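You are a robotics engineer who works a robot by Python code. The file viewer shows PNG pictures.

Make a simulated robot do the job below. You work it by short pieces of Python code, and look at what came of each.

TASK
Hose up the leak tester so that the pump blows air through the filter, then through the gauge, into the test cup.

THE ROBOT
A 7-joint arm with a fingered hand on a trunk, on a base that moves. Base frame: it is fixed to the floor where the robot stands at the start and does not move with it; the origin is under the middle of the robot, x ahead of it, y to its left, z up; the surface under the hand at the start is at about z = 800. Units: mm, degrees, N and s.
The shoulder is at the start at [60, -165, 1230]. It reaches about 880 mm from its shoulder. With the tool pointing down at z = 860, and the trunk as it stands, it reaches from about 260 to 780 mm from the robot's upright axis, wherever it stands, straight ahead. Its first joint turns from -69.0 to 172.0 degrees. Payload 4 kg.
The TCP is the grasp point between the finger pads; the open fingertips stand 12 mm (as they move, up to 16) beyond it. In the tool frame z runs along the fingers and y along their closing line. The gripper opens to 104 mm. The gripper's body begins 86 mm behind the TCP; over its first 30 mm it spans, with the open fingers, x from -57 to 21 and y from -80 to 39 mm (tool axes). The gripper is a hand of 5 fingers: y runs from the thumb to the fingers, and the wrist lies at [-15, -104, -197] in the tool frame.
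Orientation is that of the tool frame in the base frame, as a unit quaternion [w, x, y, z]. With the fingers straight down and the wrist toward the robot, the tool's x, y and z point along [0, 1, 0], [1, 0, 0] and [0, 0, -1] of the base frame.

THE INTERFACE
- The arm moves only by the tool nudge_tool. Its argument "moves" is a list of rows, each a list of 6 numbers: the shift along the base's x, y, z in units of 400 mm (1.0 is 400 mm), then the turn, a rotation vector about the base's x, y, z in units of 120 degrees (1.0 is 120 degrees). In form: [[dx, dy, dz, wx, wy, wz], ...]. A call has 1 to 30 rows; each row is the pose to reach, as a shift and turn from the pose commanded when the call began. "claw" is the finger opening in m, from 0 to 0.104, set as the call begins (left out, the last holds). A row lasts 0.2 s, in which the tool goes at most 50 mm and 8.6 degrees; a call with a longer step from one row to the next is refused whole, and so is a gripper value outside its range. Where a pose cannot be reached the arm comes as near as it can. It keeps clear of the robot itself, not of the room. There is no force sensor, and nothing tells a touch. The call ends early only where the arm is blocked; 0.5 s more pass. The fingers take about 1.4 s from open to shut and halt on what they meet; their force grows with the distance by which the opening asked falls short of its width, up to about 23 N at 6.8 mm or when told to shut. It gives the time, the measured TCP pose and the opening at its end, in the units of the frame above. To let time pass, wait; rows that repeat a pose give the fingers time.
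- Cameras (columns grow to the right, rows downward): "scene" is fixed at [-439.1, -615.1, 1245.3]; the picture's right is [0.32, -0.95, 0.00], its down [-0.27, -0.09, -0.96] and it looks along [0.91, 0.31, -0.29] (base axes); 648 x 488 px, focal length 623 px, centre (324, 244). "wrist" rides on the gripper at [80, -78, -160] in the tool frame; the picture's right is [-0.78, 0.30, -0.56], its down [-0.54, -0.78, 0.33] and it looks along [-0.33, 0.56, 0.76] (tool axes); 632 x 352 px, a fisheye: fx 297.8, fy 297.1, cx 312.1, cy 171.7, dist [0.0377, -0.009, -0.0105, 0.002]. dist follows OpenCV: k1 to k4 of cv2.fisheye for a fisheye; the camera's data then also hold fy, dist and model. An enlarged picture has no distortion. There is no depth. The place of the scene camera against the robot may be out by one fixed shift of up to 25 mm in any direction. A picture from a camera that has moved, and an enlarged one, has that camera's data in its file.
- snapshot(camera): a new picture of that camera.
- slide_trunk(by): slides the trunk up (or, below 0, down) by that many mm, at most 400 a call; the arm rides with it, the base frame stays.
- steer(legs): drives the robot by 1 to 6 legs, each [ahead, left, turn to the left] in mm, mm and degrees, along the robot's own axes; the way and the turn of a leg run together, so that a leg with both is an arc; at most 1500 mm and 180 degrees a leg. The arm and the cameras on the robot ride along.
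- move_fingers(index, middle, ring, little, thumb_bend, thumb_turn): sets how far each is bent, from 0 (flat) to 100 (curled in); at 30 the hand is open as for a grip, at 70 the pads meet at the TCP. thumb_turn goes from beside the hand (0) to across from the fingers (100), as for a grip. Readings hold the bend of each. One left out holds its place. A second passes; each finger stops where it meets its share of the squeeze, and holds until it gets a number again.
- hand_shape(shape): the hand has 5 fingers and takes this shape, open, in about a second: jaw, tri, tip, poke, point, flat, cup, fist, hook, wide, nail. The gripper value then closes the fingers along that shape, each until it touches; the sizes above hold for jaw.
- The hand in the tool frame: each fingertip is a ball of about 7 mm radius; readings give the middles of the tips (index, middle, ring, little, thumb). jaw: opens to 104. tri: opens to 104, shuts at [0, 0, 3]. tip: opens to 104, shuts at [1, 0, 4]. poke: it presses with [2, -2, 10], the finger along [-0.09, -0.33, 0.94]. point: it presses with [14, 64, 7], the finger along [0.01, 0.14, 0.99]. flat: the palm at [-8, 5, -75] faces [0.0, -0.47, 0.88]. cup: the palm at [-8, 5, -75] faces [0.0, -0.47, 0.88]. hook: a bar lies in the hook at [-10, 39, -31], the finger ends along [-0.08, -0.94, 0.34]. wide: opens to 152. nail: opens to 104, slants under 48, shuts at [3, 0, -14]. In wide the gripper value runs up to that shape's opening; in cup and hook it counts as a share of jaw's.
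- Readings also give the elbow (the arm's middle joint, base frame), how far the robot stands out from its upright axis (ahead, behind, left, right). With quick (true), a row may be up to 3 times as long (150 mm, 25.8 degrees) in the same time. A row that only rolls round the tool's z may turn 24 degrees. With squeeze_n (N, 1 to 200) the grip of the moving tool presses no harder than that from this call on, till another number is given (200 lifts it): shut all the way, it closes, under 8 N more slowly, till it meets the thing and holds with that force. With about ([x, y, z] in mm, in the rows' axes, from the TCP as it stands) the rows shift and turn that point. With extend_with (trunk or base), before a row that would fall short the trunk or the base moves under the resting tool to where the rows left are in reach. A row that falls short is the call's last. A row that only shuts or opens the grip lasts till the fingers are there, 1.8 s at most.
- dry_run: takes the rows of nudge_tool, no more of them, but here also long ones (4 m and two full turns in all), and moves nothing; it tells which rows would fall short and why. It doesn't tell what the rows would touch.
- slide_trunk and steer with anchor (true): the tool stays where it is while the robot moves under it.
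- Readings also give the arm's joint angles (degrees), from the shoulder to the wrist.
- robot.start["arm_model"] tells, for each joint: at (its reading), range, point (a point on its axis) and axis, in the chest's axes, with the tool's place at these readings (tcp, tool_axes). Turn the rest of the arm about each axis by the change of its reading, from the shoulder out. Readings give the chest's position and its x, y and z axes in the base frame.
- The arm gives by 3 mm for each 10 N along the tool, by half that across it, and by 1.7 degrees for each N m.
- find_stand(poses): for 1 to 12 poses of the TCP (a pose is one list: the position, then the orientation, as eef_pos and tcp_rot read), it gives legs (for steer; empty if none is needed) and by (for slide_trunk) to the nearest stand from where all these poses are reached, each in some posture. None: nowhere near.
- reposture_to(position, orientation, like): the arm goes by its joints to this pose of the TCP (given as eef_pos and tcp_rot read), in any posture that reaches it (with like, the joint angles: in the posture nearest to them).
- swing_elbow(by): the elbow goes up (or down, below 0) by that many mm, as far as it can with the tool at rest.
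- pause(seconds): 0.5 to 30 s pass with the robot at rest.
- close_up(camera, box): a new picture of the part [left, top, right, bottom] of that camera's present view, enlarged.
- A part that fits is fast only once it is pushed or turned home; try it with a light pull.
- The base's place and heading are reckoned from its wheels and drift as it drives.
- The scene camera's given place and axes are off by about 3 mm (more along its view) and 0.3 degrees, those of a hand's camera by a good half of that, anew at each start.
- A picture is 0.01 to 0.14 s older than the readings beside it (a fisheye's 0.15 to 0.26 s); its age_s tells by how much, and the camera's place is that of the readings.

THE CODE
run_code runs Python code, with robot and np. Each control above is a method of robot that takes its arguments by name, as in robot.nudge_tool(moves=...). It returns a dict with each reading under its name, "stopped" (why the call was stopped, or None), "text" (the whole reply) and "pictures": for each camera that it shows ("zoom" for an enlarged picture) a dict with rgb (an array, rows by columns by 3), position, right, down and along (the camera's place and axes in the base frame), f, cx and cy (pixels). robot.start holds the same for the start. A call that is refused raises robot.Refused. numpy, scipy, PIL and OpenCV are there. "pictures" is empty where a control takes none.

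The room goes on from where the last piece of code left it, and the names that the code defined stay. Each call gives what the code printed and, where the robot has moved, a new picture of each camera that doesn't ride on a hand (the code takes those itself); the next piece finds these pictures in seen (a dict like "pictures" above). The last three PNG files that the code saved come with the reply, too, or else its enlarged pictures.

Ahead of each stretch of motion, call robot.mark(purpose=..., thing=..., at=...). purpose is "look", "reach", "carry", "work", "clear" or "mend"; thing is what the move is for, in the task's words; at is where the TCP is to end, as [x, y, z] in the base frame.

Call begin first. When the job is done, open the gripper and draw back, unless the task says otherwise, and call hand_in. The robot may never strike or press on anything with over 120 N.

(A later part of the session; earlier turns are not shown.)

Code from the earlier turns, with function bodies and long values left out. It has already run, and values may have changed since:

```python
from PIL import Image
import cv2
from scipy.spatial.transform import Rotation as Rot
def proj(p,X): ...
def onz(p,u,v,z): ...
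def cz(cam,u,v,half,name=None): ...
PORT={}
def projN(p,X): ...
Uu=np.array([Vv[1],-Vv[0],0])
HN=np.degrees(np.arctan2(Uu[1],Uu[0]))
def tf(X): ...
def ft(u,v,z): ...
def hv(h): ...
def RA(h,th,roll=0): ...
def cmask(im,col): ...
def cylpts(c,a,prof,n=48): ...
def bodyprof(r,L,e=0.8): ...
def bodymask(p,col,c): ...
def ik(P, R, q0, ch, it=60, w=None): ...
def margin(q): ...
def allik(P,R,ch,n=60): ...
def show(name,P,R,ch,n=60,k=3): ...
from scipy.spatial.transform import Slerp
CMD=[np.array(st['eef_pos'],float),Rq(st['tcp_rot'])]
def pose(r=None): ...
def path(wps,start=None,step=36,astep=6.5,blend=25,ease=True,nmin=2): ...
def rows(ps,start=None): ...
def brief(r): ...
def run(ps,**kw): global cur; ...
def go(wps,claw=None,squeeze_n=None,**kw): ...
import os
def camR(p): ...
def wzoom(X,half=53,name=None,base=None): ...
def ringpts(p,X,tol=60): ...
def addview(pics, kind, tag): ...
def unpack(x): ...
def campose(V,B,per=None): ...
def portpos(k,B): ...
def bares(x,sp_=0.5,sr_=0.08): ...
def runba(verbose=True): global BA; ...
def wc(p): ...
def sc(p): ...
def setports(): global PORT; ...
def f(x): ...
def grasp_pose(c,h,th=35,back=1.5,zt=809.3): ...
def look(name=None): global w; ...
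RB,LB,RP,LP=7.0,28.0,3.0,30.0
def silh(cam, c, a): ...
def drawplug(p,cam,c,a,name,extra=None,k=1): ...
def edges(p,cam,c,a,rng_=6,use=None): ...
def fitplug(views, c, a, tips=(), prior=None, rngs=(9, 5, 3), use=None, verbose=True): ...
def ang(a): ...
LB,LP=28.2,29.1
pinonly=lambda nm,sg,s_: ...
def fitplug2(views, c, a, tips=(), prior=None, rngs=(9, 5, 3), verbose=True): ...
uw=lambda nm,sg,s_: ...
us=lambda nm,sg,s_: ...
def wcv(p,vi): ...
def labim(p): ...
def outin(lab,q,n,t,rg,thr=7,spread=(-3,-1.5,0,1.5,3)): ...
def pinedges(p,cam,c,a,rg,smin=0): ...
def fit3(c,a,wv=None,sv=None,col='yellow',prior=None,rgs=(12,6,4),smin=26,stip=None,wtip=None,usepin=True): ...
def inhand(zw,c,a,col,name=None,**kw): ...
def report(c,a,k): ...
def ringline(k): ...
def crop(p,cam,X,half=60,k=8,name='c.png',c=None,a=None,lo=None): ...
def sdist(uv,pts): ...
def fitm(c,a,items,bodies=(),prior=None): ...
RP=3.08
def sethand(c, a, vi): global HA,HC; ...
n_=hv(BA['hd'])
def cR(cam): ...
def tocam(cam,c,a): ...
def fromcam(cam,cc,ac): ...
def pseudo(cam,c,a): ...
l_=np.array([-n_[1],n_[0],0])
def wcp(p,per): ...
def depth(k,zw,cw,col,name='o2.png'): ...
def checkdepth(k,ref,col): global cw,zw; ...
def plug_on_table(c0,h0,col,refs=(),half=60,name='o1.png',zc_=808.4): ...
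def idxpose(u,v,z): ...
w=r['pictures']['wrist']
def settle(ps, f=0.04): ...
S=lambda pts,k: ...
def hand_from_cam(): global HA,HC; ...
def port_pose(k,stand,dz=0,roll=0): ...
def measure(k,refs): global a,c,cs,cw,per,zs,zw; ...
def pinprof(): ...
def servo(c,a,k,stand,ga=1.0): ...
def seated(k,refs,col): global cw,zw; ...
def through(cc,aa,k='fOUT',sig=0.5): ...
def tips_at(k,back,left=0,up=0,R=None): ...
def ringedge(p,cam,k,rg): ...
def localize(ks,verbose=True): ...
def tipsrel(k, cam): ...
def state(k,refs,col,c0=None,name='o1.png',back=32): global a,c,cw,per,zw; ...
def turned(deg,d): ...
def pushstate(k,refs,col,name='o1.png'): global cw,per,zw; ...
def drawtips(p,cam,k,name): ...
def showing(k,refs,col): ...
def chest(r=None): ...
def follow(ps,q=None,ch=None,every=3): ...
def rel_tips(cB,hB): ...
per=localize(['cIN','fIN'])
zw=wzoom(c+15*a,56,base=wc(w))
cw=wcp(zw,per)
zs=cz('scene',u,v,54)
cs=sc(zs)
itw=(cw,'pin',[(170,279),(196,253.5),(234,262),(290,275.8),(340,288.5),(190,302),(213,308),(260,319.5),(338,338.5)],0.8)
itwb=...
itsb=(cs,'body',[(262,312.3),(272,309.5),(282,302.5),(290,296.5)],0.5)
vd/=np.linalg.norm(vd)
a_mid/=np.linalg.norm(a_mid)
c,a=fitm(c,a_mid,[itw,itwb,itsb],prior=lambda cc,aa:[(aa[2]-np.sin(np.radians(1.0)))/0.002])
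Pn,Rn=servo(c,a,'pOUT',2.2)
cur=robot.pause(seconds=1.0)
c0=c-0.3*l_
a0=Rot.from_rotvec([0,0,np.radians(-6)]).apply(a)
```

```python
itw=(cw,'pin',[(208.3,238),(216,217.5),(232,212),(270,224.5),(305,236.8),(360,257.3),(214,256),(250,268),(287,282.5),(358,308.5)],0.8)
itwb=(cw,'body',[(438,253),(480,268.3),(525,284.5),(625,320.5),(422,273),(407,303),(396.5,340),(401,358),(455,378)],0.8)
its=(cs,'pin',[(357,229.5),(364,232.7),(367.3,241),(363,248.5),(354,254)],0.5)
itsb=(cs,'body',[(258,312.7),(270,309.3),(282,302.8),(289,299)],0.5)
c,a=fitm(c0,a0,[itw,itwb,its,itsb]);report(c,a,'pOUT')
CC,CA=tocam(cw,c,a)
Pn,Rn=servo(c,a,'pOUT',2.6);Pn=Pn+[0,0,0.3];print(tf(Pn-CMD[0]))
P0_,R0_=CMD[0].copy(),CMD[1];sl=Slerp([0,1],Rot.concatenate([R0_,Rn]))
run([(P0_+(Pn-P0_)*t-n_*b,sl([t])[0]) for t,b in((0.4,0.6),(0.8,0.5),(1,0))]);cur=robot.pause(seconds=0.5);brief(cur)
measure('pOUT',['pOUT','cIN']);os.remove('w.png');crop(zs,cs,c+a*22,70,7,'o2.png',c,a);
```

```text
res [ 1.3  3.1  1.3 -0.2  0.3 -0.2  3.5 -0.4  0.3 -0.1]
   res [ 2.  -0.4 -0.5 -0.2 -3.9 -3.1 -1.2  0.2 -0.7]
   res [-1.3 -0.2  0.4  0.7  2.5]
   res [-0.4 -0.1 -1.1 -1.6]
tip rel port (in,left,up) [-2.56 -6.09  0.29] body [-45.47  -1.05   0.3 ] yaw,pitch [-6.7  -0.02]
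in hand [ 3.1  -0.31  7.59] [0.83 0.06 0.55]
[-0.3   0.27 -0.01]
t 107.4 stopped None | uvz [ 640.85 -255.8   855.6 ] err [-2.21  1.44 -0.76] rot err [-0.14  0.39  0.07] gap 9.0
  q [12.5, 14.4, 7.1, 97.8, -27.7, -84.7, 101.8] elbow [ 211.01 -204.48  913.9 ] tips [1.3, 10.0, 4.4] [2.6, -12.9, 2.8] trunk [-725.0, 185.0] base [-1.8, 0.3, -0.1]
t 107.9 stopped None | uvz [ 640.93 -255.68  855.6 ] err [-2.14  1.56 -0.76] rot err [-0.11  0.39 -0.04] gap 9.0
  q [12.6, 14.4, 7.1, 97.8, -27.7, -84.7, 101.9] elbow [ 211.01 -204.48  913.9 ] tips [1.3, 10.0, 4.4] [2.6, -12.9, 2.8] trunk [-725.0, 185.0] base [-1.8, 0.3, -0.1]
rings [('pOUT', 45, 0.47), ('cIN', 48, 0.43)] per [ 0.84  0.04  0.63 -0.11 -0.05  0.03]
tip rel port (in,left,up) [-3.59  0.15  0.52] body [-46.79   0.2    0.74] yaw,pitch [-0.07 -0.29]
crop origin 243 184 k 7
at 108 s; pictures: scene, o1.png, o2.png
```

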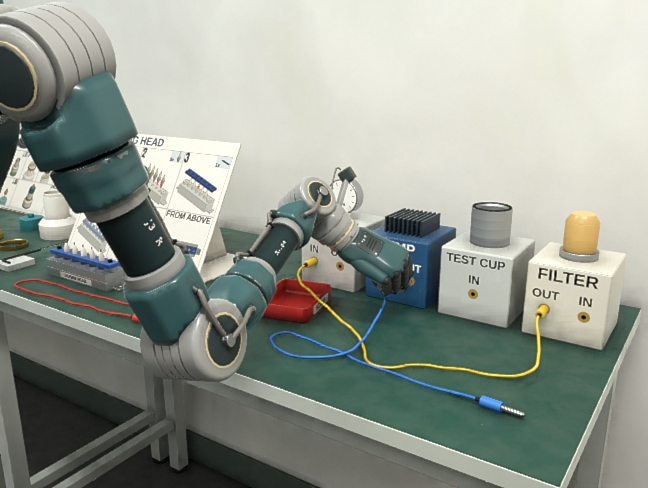

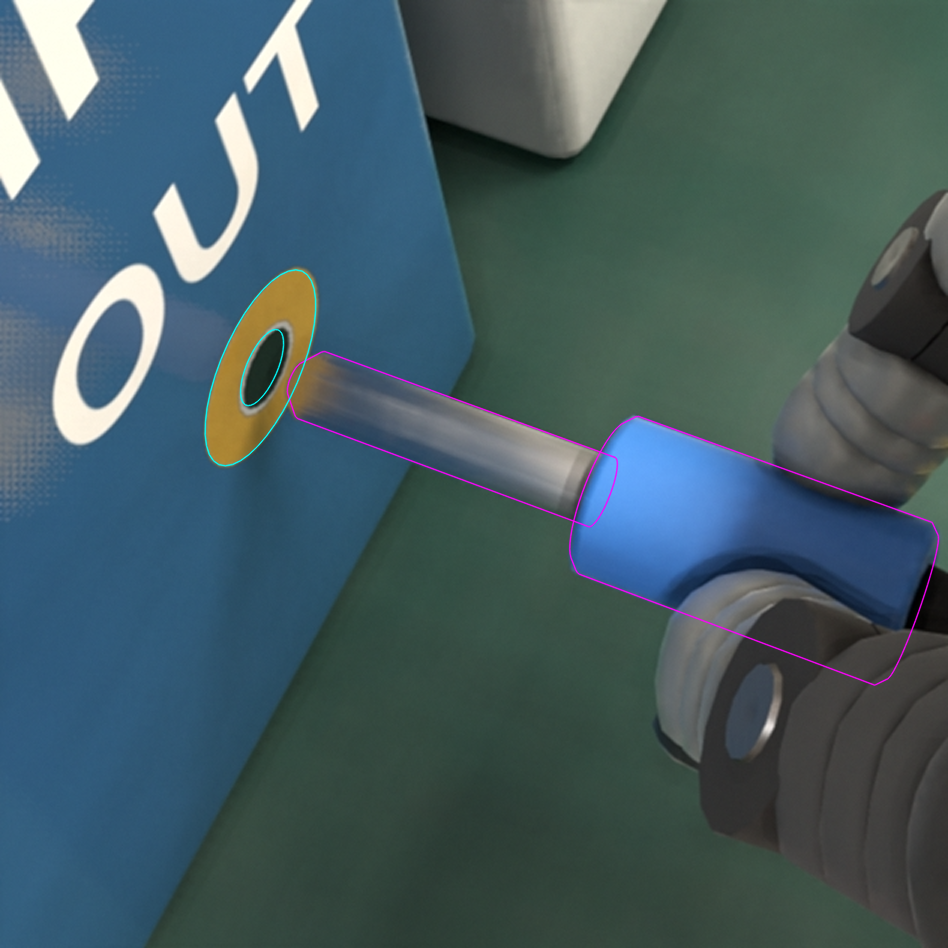

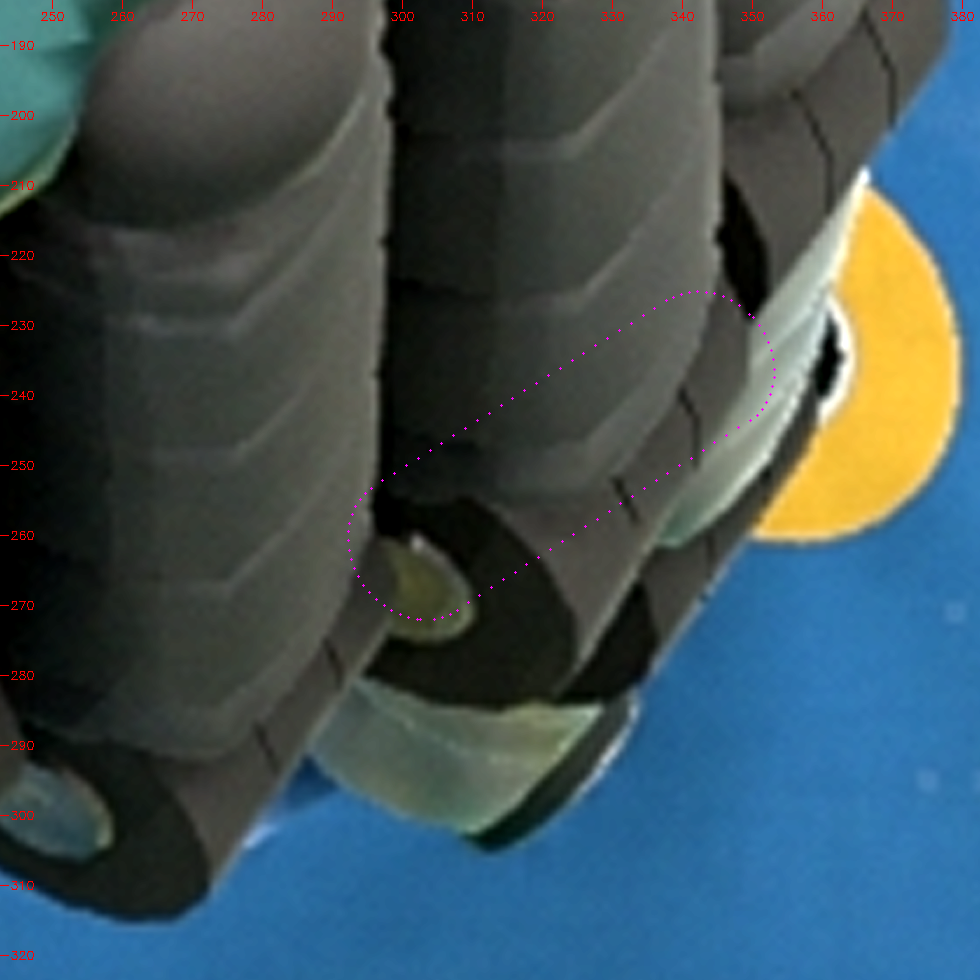

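```python
robot.mark(purpose='work',thing='push blue plug into pump OUT',at=[float(x) for x in pose()[0]+35*n_])
Pn=CMD[0]-0.1*l_;Rn=CMD[1]
run([(Pn+n_*s_+[0,0,z_],Rn) for s_,z_ in ((2,0),(5.5,0),(9.5,0.1),(13.5,0.3),(16.5,0.4),(18,0.4))])
cur=robot.pause(seconds=0.5);brief(cur)
def midway(k,refs,col):
    global zw,cw,per
    look();per=localize(refs,False);zw=wzoom(PORT[k]-18*n_,56,base=wc(w));cw=wcp(zw,per)
    c,a=fromcam(cw,CC,CA);d=report(c,a,k);tipsrel(k,cw)
    m=cmask(zw['rgb'],col)
    # front of the body along its own axis, by colour step on the line between pin and outline
    drawplug(zw,cw,c,a,'o1.png',k=1.5,extra=ringline(k))
midway('pOUT',['pOUT','cIN'],'blue')
```

```text
t 109.6 stopped None | uvz [ 658.42 -254.87  856.8 ] err [-2.65  2.49  0.04] rot err [-0.14  0.39  0.07] gap 1.0
  q [15.5, 14.5, 6.9, 93.8, -27.8, -83.5, 101.9] elbow [ 226.51 -200.89  918.  ] tips [1.8, 4.8, 2.9] [-1.4, -6.5, 2.1] trunk [-725.0, 185.0] base [-1.6, 0.3, -0.1]
t 110.1 stopped None | uvz [ 659.47 -256.45  856.6 ] err [-1.59  0.91 -0.16] rot err [-0.11  0.39 -0.04] gap 0.0
  q [15.5, 14.5, 6.9, 93.8, -27.8, -83.5, 101.9] elbow [ 227.21 -201.53  919.3 ] tips [1.8, 3.2, 3.3] [-1.4, -4.5, 2.4] trunk [-725.0, 185.0] base [-1.8, 0.3, -0.1]
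tip rel port (in,left,up) [14.84  0.09  1.04] body [-28.36   0.11   1.23] yaw,pitch [-0.03 -0.26]
tips (in,left,up) [-31.96  -3.75   4.13] [-35.53   3.77   3.1 ]
at 110 s; pictures: scene, o1.png
```

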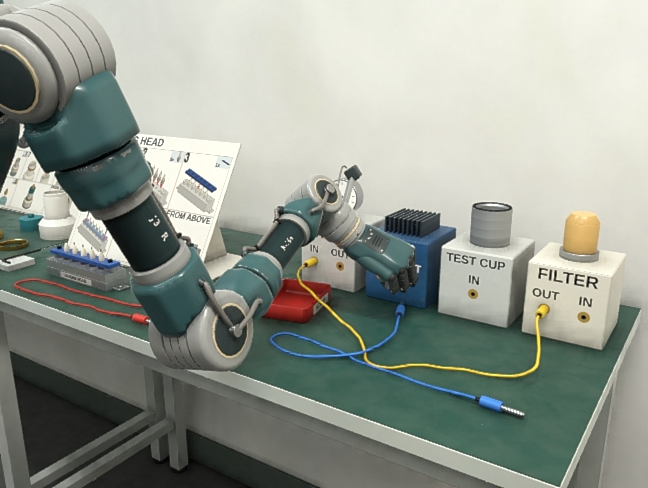

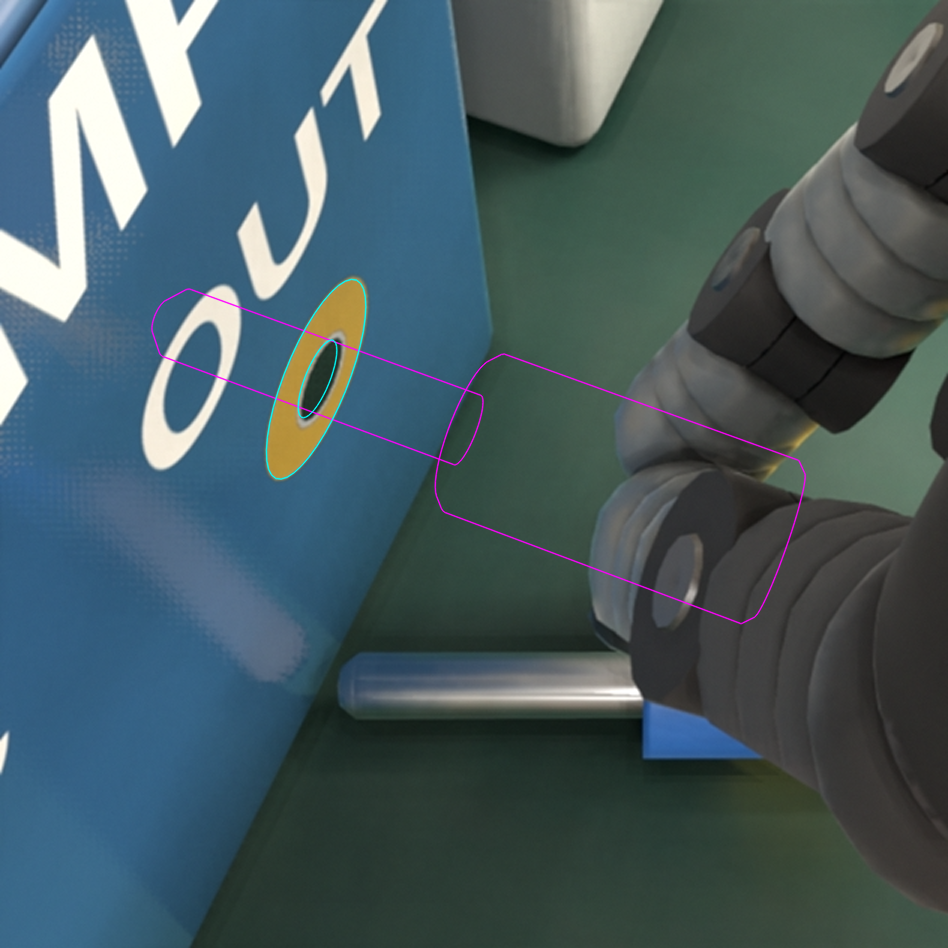

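```python
t=onz(cw,338/1.5,688/1.5,808.4);b=onz(cw,643/1.5,686/1.5,808.4);a0=(t-b)/np.linalg.norm(t-b);print(tf(t),tf(b),ang(a0)[0]-HN)
c0=t-43.2*a0
z=cz('scene',400,310,54);zc=sc(z)
itw=(cw,'pin',S([(338,688),(365,653),(620,652),(365,719),(630,719)],1.5),1.0);itwb=(cw,'body',S([(643,730),(650,759),(750,759)],1.5),1.0)
cA,aA=fitm(c0,a0,[itw,itwb],prior=lambda c,a:[(c[2]-808.4)/0.3,a[2]/0.005]);hA=ang(aA)[0];print(tf(cA),hA-HN)
drawplug(z,zc,cA,aA,'o1.png',k=2)
```

```text
[ 692.59 -243.47  808.4 ] [ 664.8  -254.46  808.4 ] 21.58727088597368
   res [2.5 0.4 0.3 0.  0.8]
   res [-2.5 -0.2  0. ]
   res [0.7 0.9]
[ 651.97 -259.57  808.61] 21.544394598018428
at 110 s; pictures: o1.png
```

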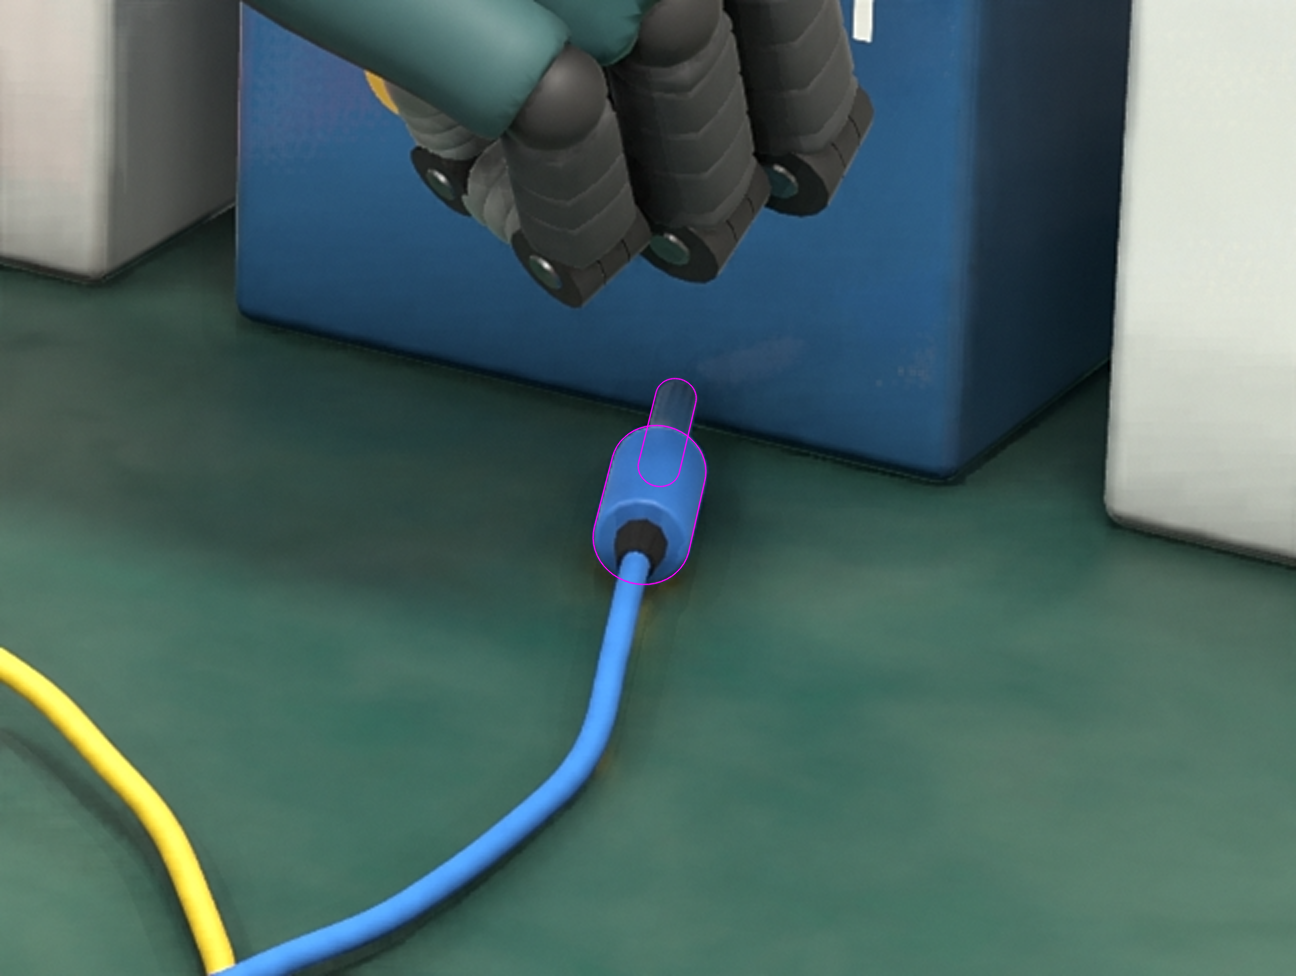

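```python
def grasp_pose(c,h,th=35,back=3.0,zt=808.8,roll=2.0):
    R=RA(h,th,roll);g=np.array([c[0],c[1],zt])-back*hv(h)
    return g-R.apply([0.3,-0.5,3.5]),R
Pg,Rg=grasp_pose(cA,hA);Pg=Pg-ft(-2.0,0.8,0.3)
robot.mark(purpose='mend',thing='blue hose, pick up the fallen plug',at=[float(x) for x in Pg])
P0_,R0_=CMD[0].copy(),CMD[1]
run([(P0_-2*n_,R0_)]+path([(Pg+[0,0,26],Rg),(Pg,Rg)],start=(P0_-2*n_,R0_),step=16,astep=6),claw=0.028)
cur=robot.pause(seconds=0.5);brief(cur)
look();cA2,hA2,per=plug_on_table(cA,hA,'blue',['pOUT'],name='o1.png');rel_tips(cA2,hA2)
```

```text
t 112.0 stopped None | uvz [ 645.62 -262.28  812.7 ] err [-3.69  0.57  1.52] rot err [-0.2   0.15 -0.26] gap 26.8
  q [4.9, 20.3, 9.9, 95.4, -10.5, -65.6, 91.9] elbow [ 177.11 -245.28  913.2 ] tips [0.8, 21.0, 3.2] [0.2, -21.4, 3.5] trunk [-725.0, 185.0] base [-1.8, 0.3, -0.1]
t 112.5 stopped None | uvz [ 645.67 -262.47  812.6 ] err [-3.64  0.38  1.42] rot err [-0.2   0.15 -0.26] gap 26.9
  q [4.9, 20.3, 9.9, 95.3, -10.6, -65.6, 91.9] elbow [ 177.11 -245.28  913.2 ] tips [0.0, 20.5, 3.5] [0.2, -21.4, 3.5] trunk [-725.0, 185.0] base [-1.8, 0.3, -0.1]
rings [('pOUT', 48, 0.32)] per [ 1.45 -0.34 -1.23  0.   -0.08  0.06]
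plug [ 561.82 -421.36  808.4 ] uv [ 652.56 -259.53  808.4 ] heading 5.768887526338246 table 20.950584631333594 res 0.760388026063588
tip rel plug along,right,up [-5.4 20.7  0.7]
tip rel plug along,right,up [ -5.4 -21.2   2.1]
at 112 s; pictures: scene, o1.png
```

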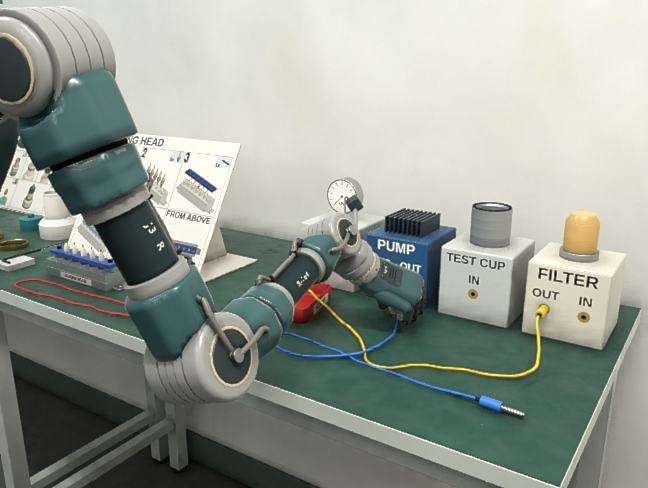

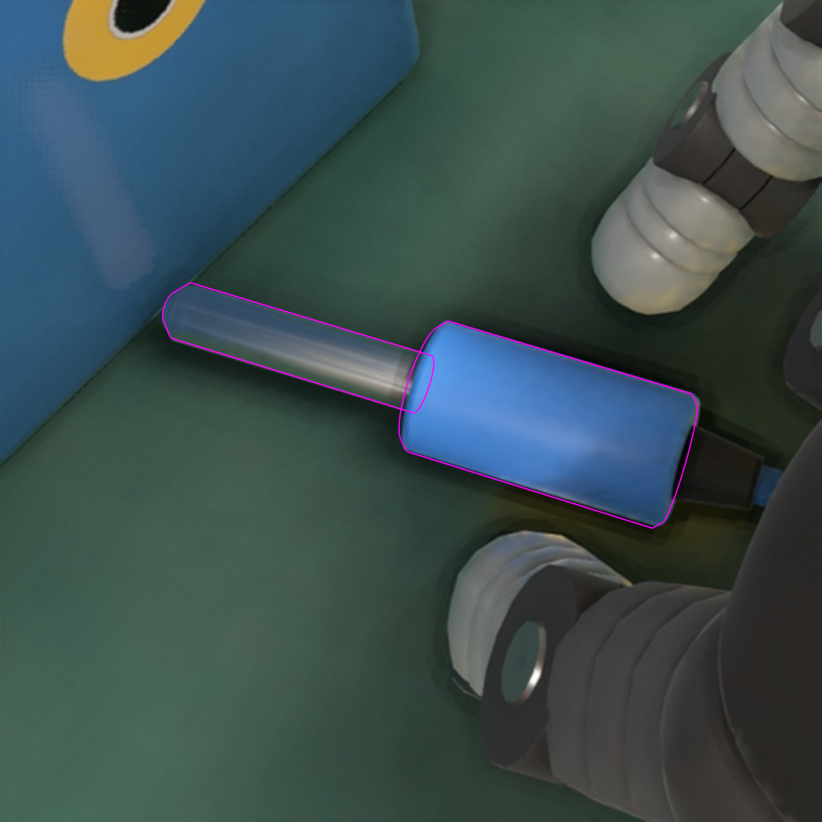

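```python
run([(CMD[0].copy(),CMD[1])]*5,claw=0.0,squeeze_n=13)
look();per=localize(['pOUT']);zw=wzoom(cA2+15*hv(hA2),56,base=wc(w));cw=wcp(zw,per)
drawplug(zw,cw,cA2,hv(hA2),'o3.png')
cA3,hA3,per=plug_on_table(cA2,hA2,'blue',['pOUT'],name='o2.png')
print('tips apart',np.linalg.norm(np.array(cur['fingertips'][0])-cur['fingertips'][4]))
```

```text
t 114.5 stopped None | uvz [ 645.77 -261.31  811.4 ] err [-3.54  1.54  0.22] rot err [-0.09  0.16 -0.23] gap 9.4
  q [5.0, 20.3, 9.9, 95.3, -10.5, -65.6, 91.9] elbow [ 177.11 -245.28  913.2 ] tips [0.9, 11.3, 4.3] [-0.3, -11.6, 2.6] trunk [-725.0, 185.0] base [-1.8, 0.3, -0.1]
rings [('pOUT', 48, 0.16)] per [ 0.93 -0.67 -0.79 -0.02 -0.04  0.03]
rings [('pOUT', 48, 0.17)] per [ 0.92 -0.66 -0.77 -0.02 -0.04  0.03]
plug [ 565.19 -421.37  808.4 ] uv [ 655.81 -258.65  808.4 ] heading 7.120382726473644 table 22.30207983146899 res 11.289486582343043
tips apart 22.99434713141471
at 115 s; pictures: scene, o3.png, o2.png
```

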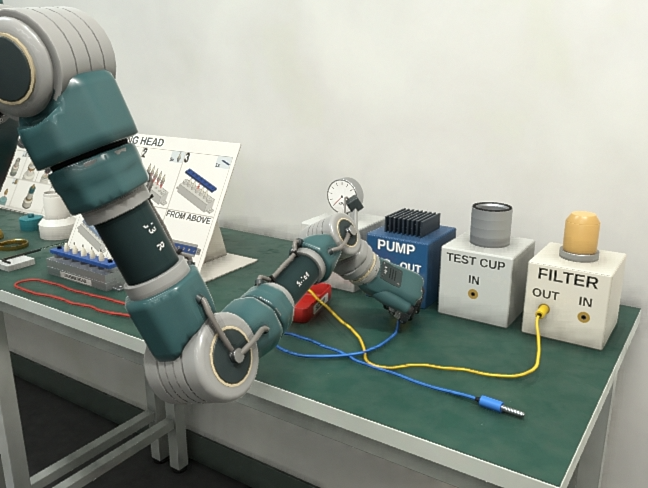

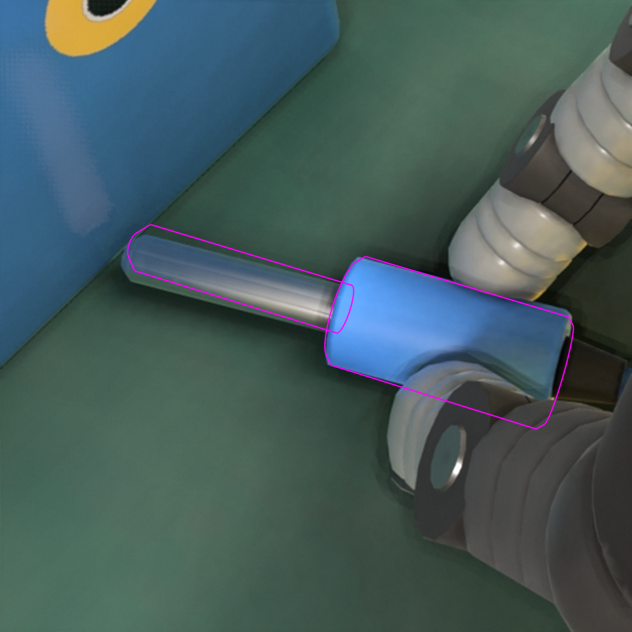

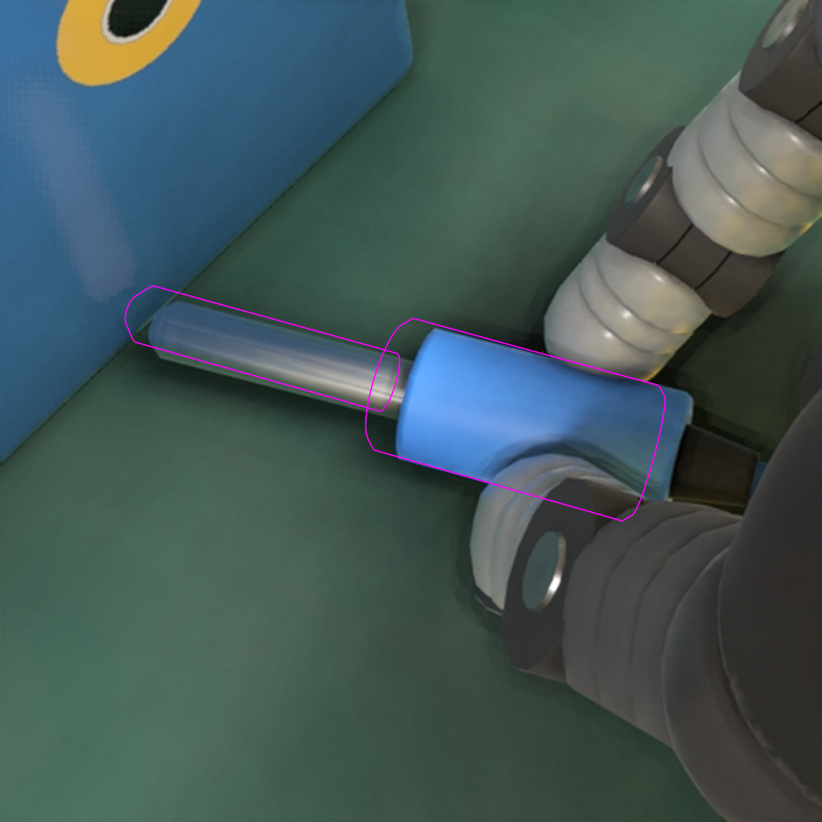

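```python
itw=(cw,'pin',[(122,260),(146,234),(320,280.5),(133,281),(310,326)],1.2);itwb=(cw,'body',[(360,256.5),(440,278),(560,311),(324,352),(332,366.5),(390,382),(573,325)],1.2)
c,a=fitm(cA2,hv(hA2),[itw,itwb],prior=lambda c,a:[(c[2]-808.4)/0.2,a[2]/0.005]);print(tf(c),ang(a)-[HN,0])
CC,CA=tocam(cw,c,a);hand_from_cam()
robot.mark(purpose='carry',thing='blue hose, first plug to pump OUT',at=[float(x) for x in PORT['pOUT']-45*Uu])
Pp,Rp=port_pose('pOUT',9);Pp=Pp-ft(-2.3,1.3,-0.6);print(tf(Pp))
P0_,R0_=CMD[0].copy(),CMD[1]
run(path([(P0_-9*n_+[0,0,16],Rot.from_rotvec([0,0,np.radians(-4)])*R0_),(Pp-3*n_+[0,0,1],Rp),(Pp,Rp)],step=18,astep=6,blend=10))
cur=robot.pause(seconds=0.5);brief(cur)
measure('pOUT',['pOUT','cIN']);os.remove('w.png');crop(zs,cs,c+a*12,80,6,'o2.png',c,a);crop(zw,cw,c+a*33,90,5,'o3.png',c,a);
```

```text
res [ 0.4 -0.  -1.3  0.5 -1.6]
   res [ 1.1 -0.4 -1.8  0.3 -0.7 -0.9  1.2]
   res [0.1 0.2]
[ 652.76 -259.66  808.43] [23.1   0.05]
in hand [ 2.53 -0.57  5.05] [ 0.82 -0.03  0.57]
[ 640.31 -257.27  854.83]
t 116.3 stopped None | uvz [ 639.14 -255.96  855.  ] err [-1.17  1.32  0.17] rot err [ 0.06  0.16 -0.01] gap 7.3
  q [13.4, 12.0, 7.6, 96.7, -32.2, -85.7, 105.8] elbow [ 214.84 -188.41  912.6 ] tips [1.1, 11.2, 5.4] [1.1, -12.0, 3.2] trunk [-725.0, 185.0] base [-1.8, 0.3, -0.1]
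t 116.8 stopped None | uvz [ 639.17 -256.46  854.8 ] err [-1.14  0.81 -0.03] rot err [ 0.06  0.16 -0.01] gap 7.3
  q [13.3, 12.0, 7.6, 96.7, -32.2, -85.6, 105.8] elbow [ 214.84 -188.41  912.6 ] tips [1.1, 11.2, 5.4] [1.1, -12.0, 3.2] trunk [-725.0, 185.0] base [-1.8, 0.3, -0.1]
rings [('pOUT', 48, 0.45), ('cIN', 48, 0.49)] per [ 0.36 -0.11  1.43 -0.17 -0.03 -0.09]
tip rel port (in,left,up) [-7.48 -0.81  0.95] body [-50.68  -0.77   1.04] yaw,pitch [-0.06 -0.12]
crop origin 218 184 k 6
crop origin 168 200 k 5
at 117 s; pictures: scene, o1.png, o2.png, o3.png
```

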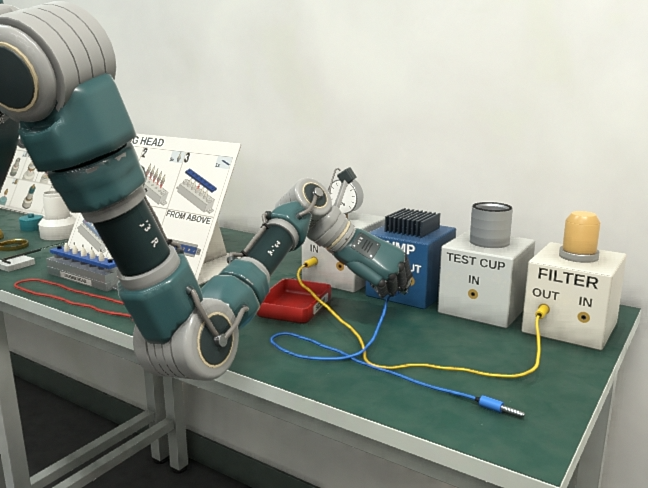

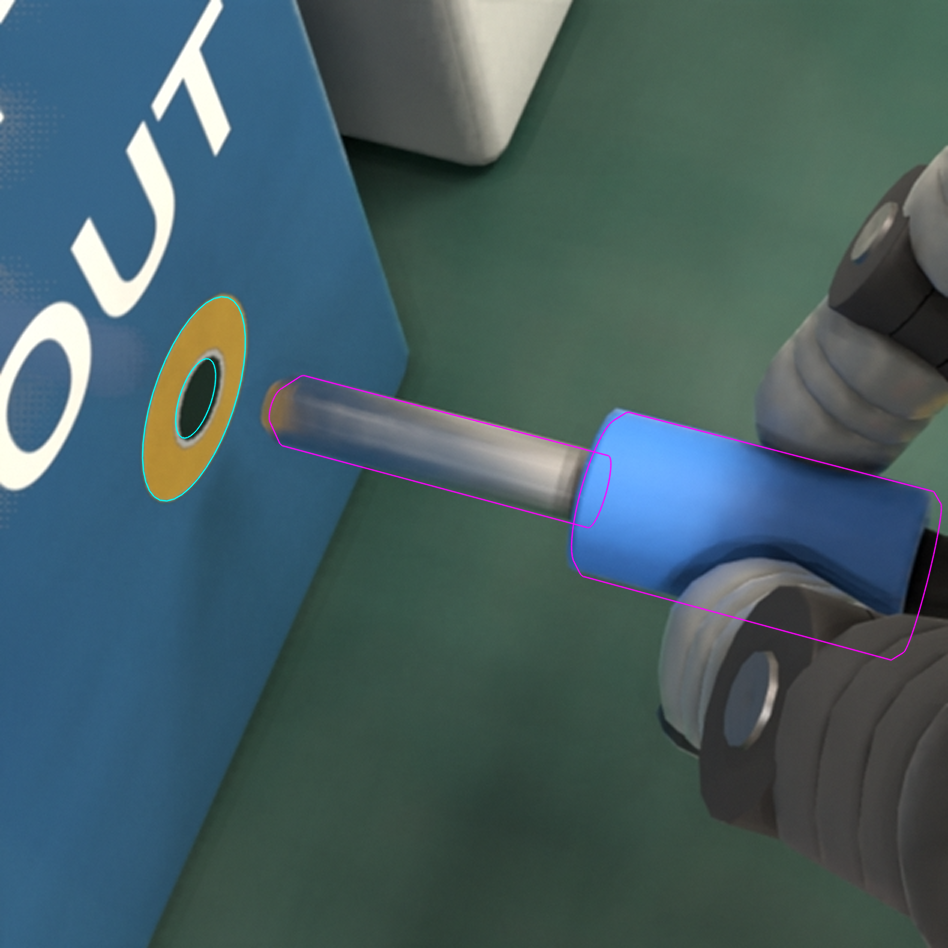

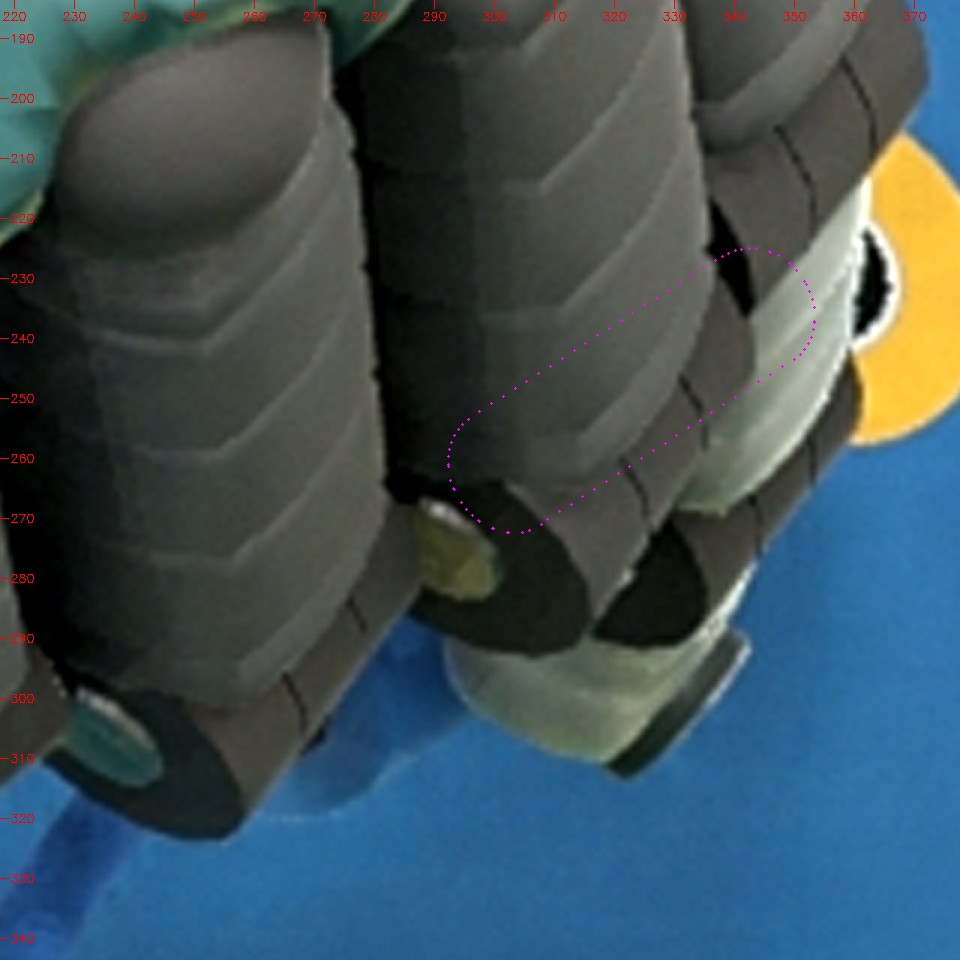

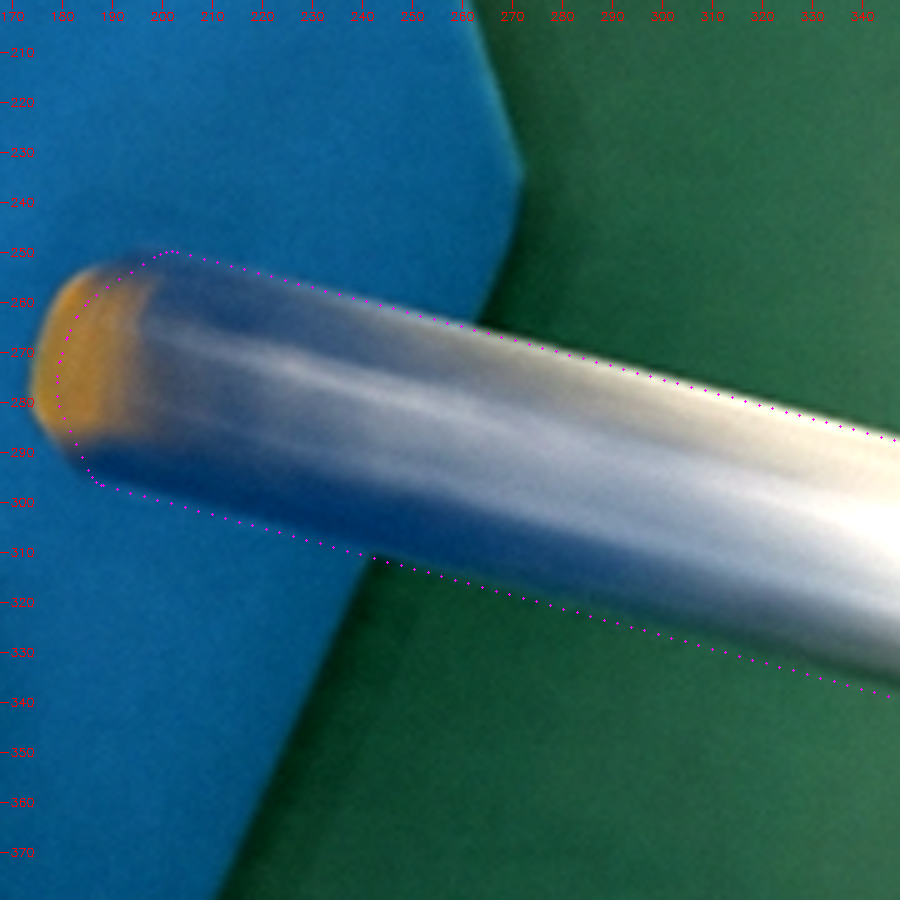

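```python
import inspect
pw=[(173.7,276),(198,249),(263,265),(345,286.5),(186,296),(241,310.3),(345,337)]
psb=[(266,320.5),(276,317.5),(287,309.5),(296,304)]
c0_,a0_=c.copy(),a.copy()
c1,a1=fitm(c,a,[(cw,'pin',np.array(pw,float),1.0),(cs,'body',np.array(psb,float),1.0)],prior=lambda cc,aa:[aa[2]/0.02])
report(c1,a1,'pOUT')
drawplug(zw,cw,c1,a1,'o1.png',k=1.5,extra=ringline('pOUT'));drawplug(zs,cs,c1,a1,'o2.png',k=1.5,extra=ringline('pOUT'))
```

```text
   res [ 0.2 -0.1  0.4  0.1  0.4  0.2 -0.5]
   res [ 0.9 -0.2 -0.6  0.1]
   res [0.4]
tip rel port (in,left,up) [-6.02 -1.47 -0.5 ] body [-49.21  -1.79  -0.86] yaw,pitch [0.43 0.49]
at 117 s; pictures: o1.png, o2.png
```

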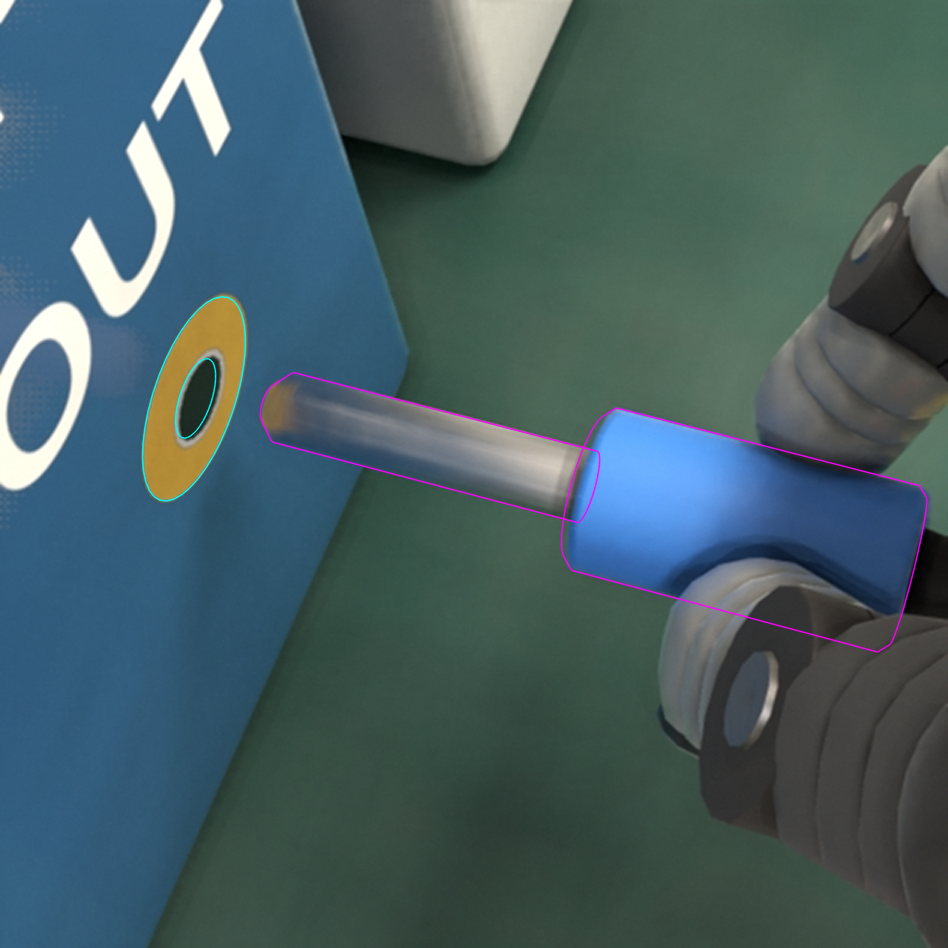

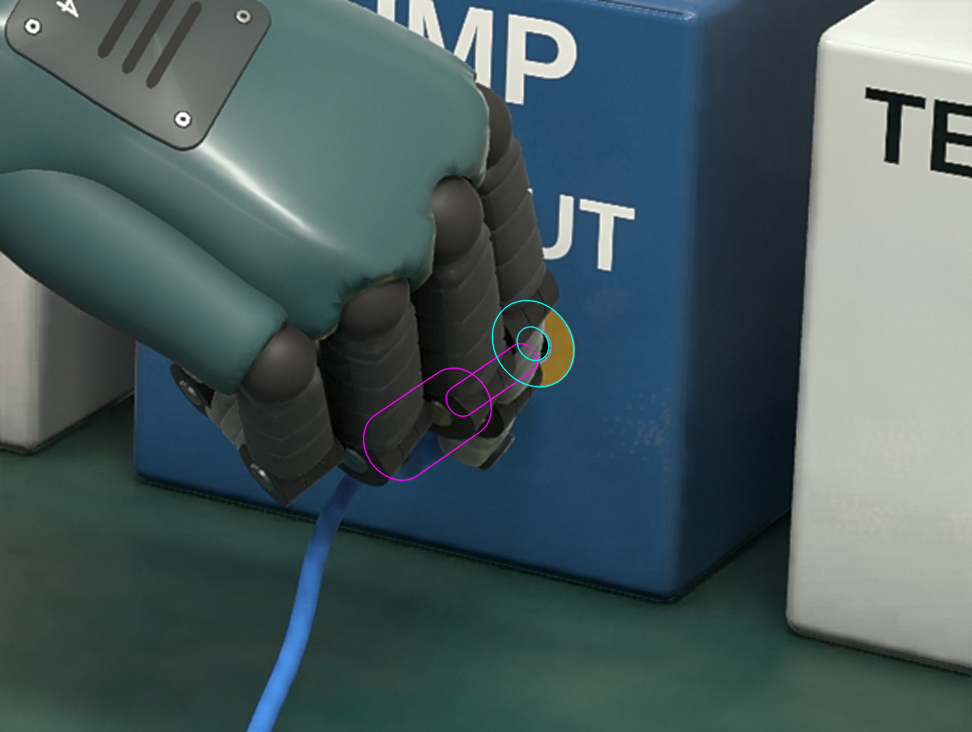

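```python
im=crop(zs,cs,c1+15*a1,70,7,None)
uv=proj(cs,c1+15*a1);x0,y0=int(uv[0]-70),int(uv[1]-70);k=7
im2=im.copy()
for (cc,aa,col) in((c1,a1,(255,0,255)),(c0_,a0_,(255,255,0))):
    for prof in (bodyprof(RB,LB),[(LB/2,RP),(LB/2+LP-1.5,RP),(LB/2+LP,RP-1.5)]):
        uv=(projN(cs,cylpts(cc,aa,prof))-[x0,y0])*k+(k-1)/2
        hull=cv2.convexHull(uv.astype(np.int32));cv2.polylines(im2,[hull],True,col,1)
Image.fromarray(im).save('o1.png');Image.fromarray(im2).save('o2.png')
```

```text
crop origin 237 196 k 7
at 117 s; pictures: o1.png, o2.png
```

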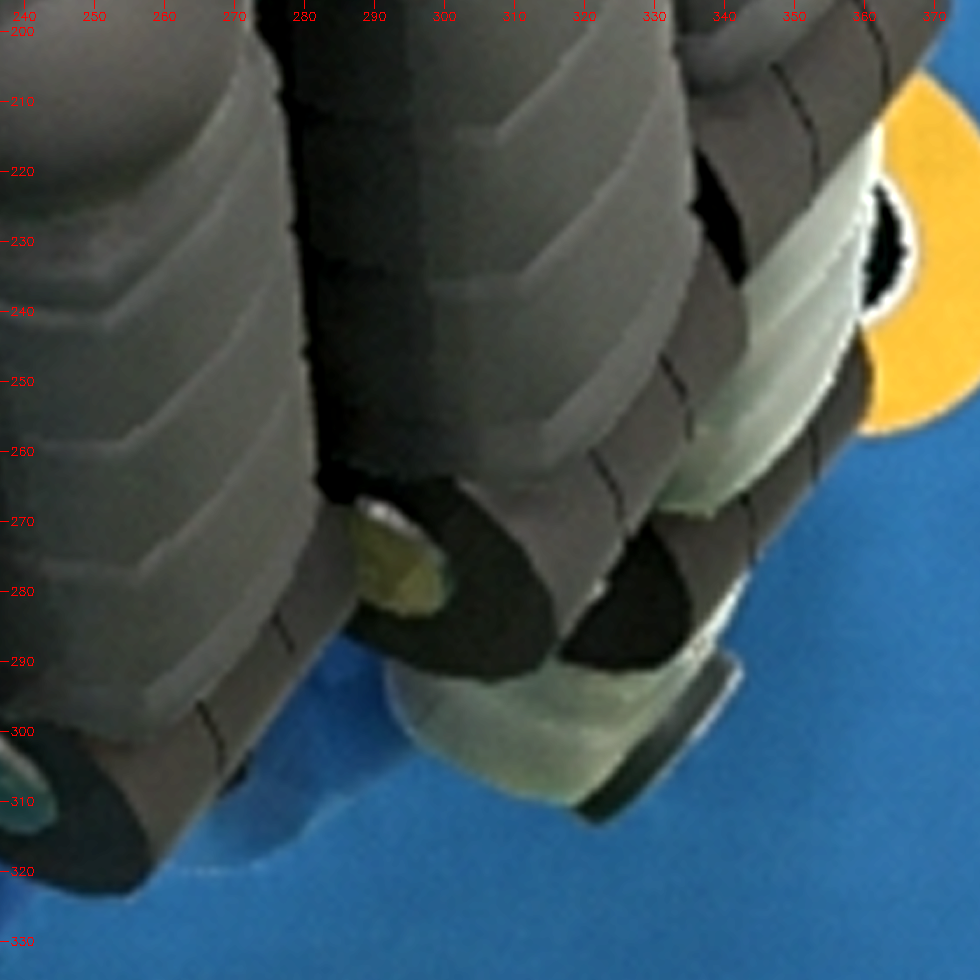

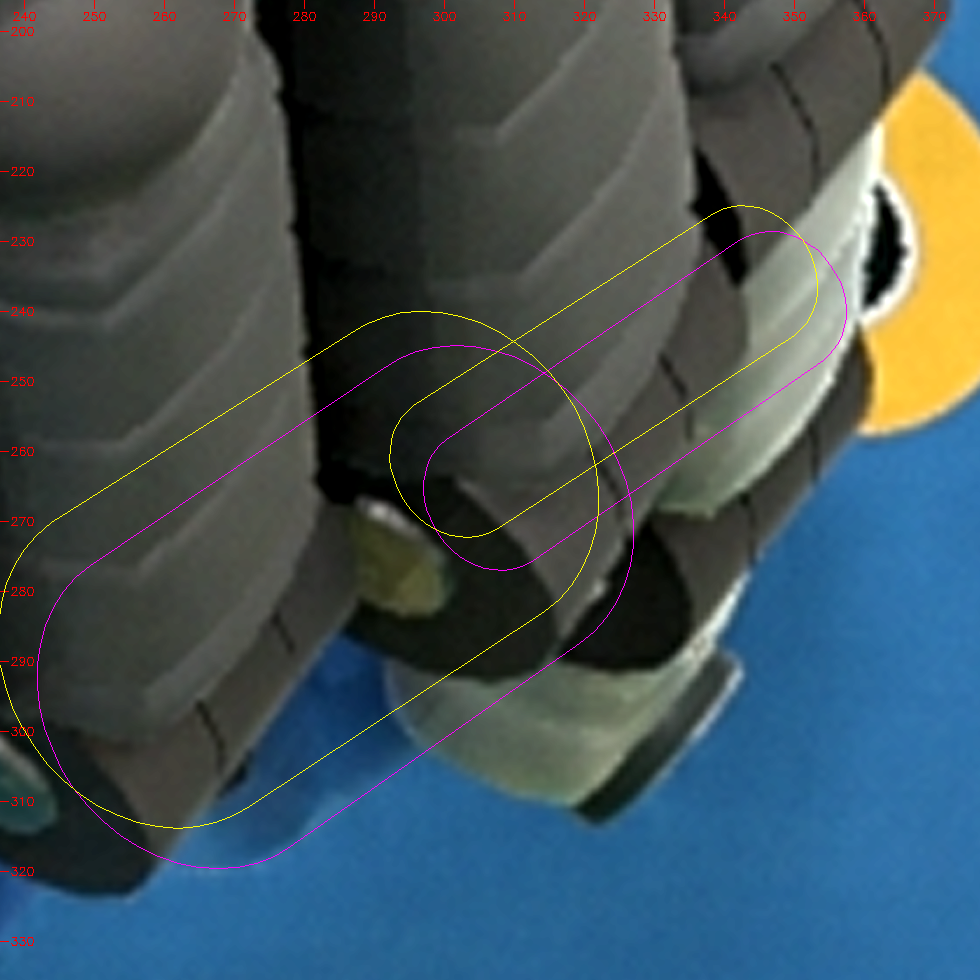

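```python
c,a=c1,a1
CC,CA=tocam(cw,c,a)
robot.mark(purpose='carry',thing='blue hose plug to pump OUT',at=[float(x) for x in CMD[0]+13*n_])
T=servo(c,a,'pOUT',2.5)
print(tf(T[0]-CMD[0]))
go([T])
cur=robot.pause(seconds=0.5)
measure('pOUT',['pOUT','cIN'])
```

```text
in hand [2.54 0.02 7.59] [ 0.83 -0.04  0.56]
[3.56 1.83 0.92]
t 117.5 stopped None | uvz [ 642.3  -256.55  855.5 ] err [-1.57 -1.1  -0.25] rot err [-0.19  0.19 -0.12] gap 7.3
  q [14.5, 11.9, 7.3, 95.6, -32.8, -86.3, 105.8] elbow [ 215.34 -186.83  915.5 ] tips [1.1, 11.2, 5.4] [1.1, -12.0, 3.2] trunk [-725.0, 185.0] base [-1.8, 0.3, -0.1]
rings [('pOUT', 44, 0.48), ('cIN', 48, 0.44)] per [ 1.32 -0.96  1.29 -0.16 -0.1  -0.09]
tip rel port (in,left,up) [-2.79 -0.76  0.04] body [-45.99  -0.72   0.07] yaw,pitch [-0.07 -0.05]
at 118 s; pictures: scene, w.png, o1.png, o2.png
```

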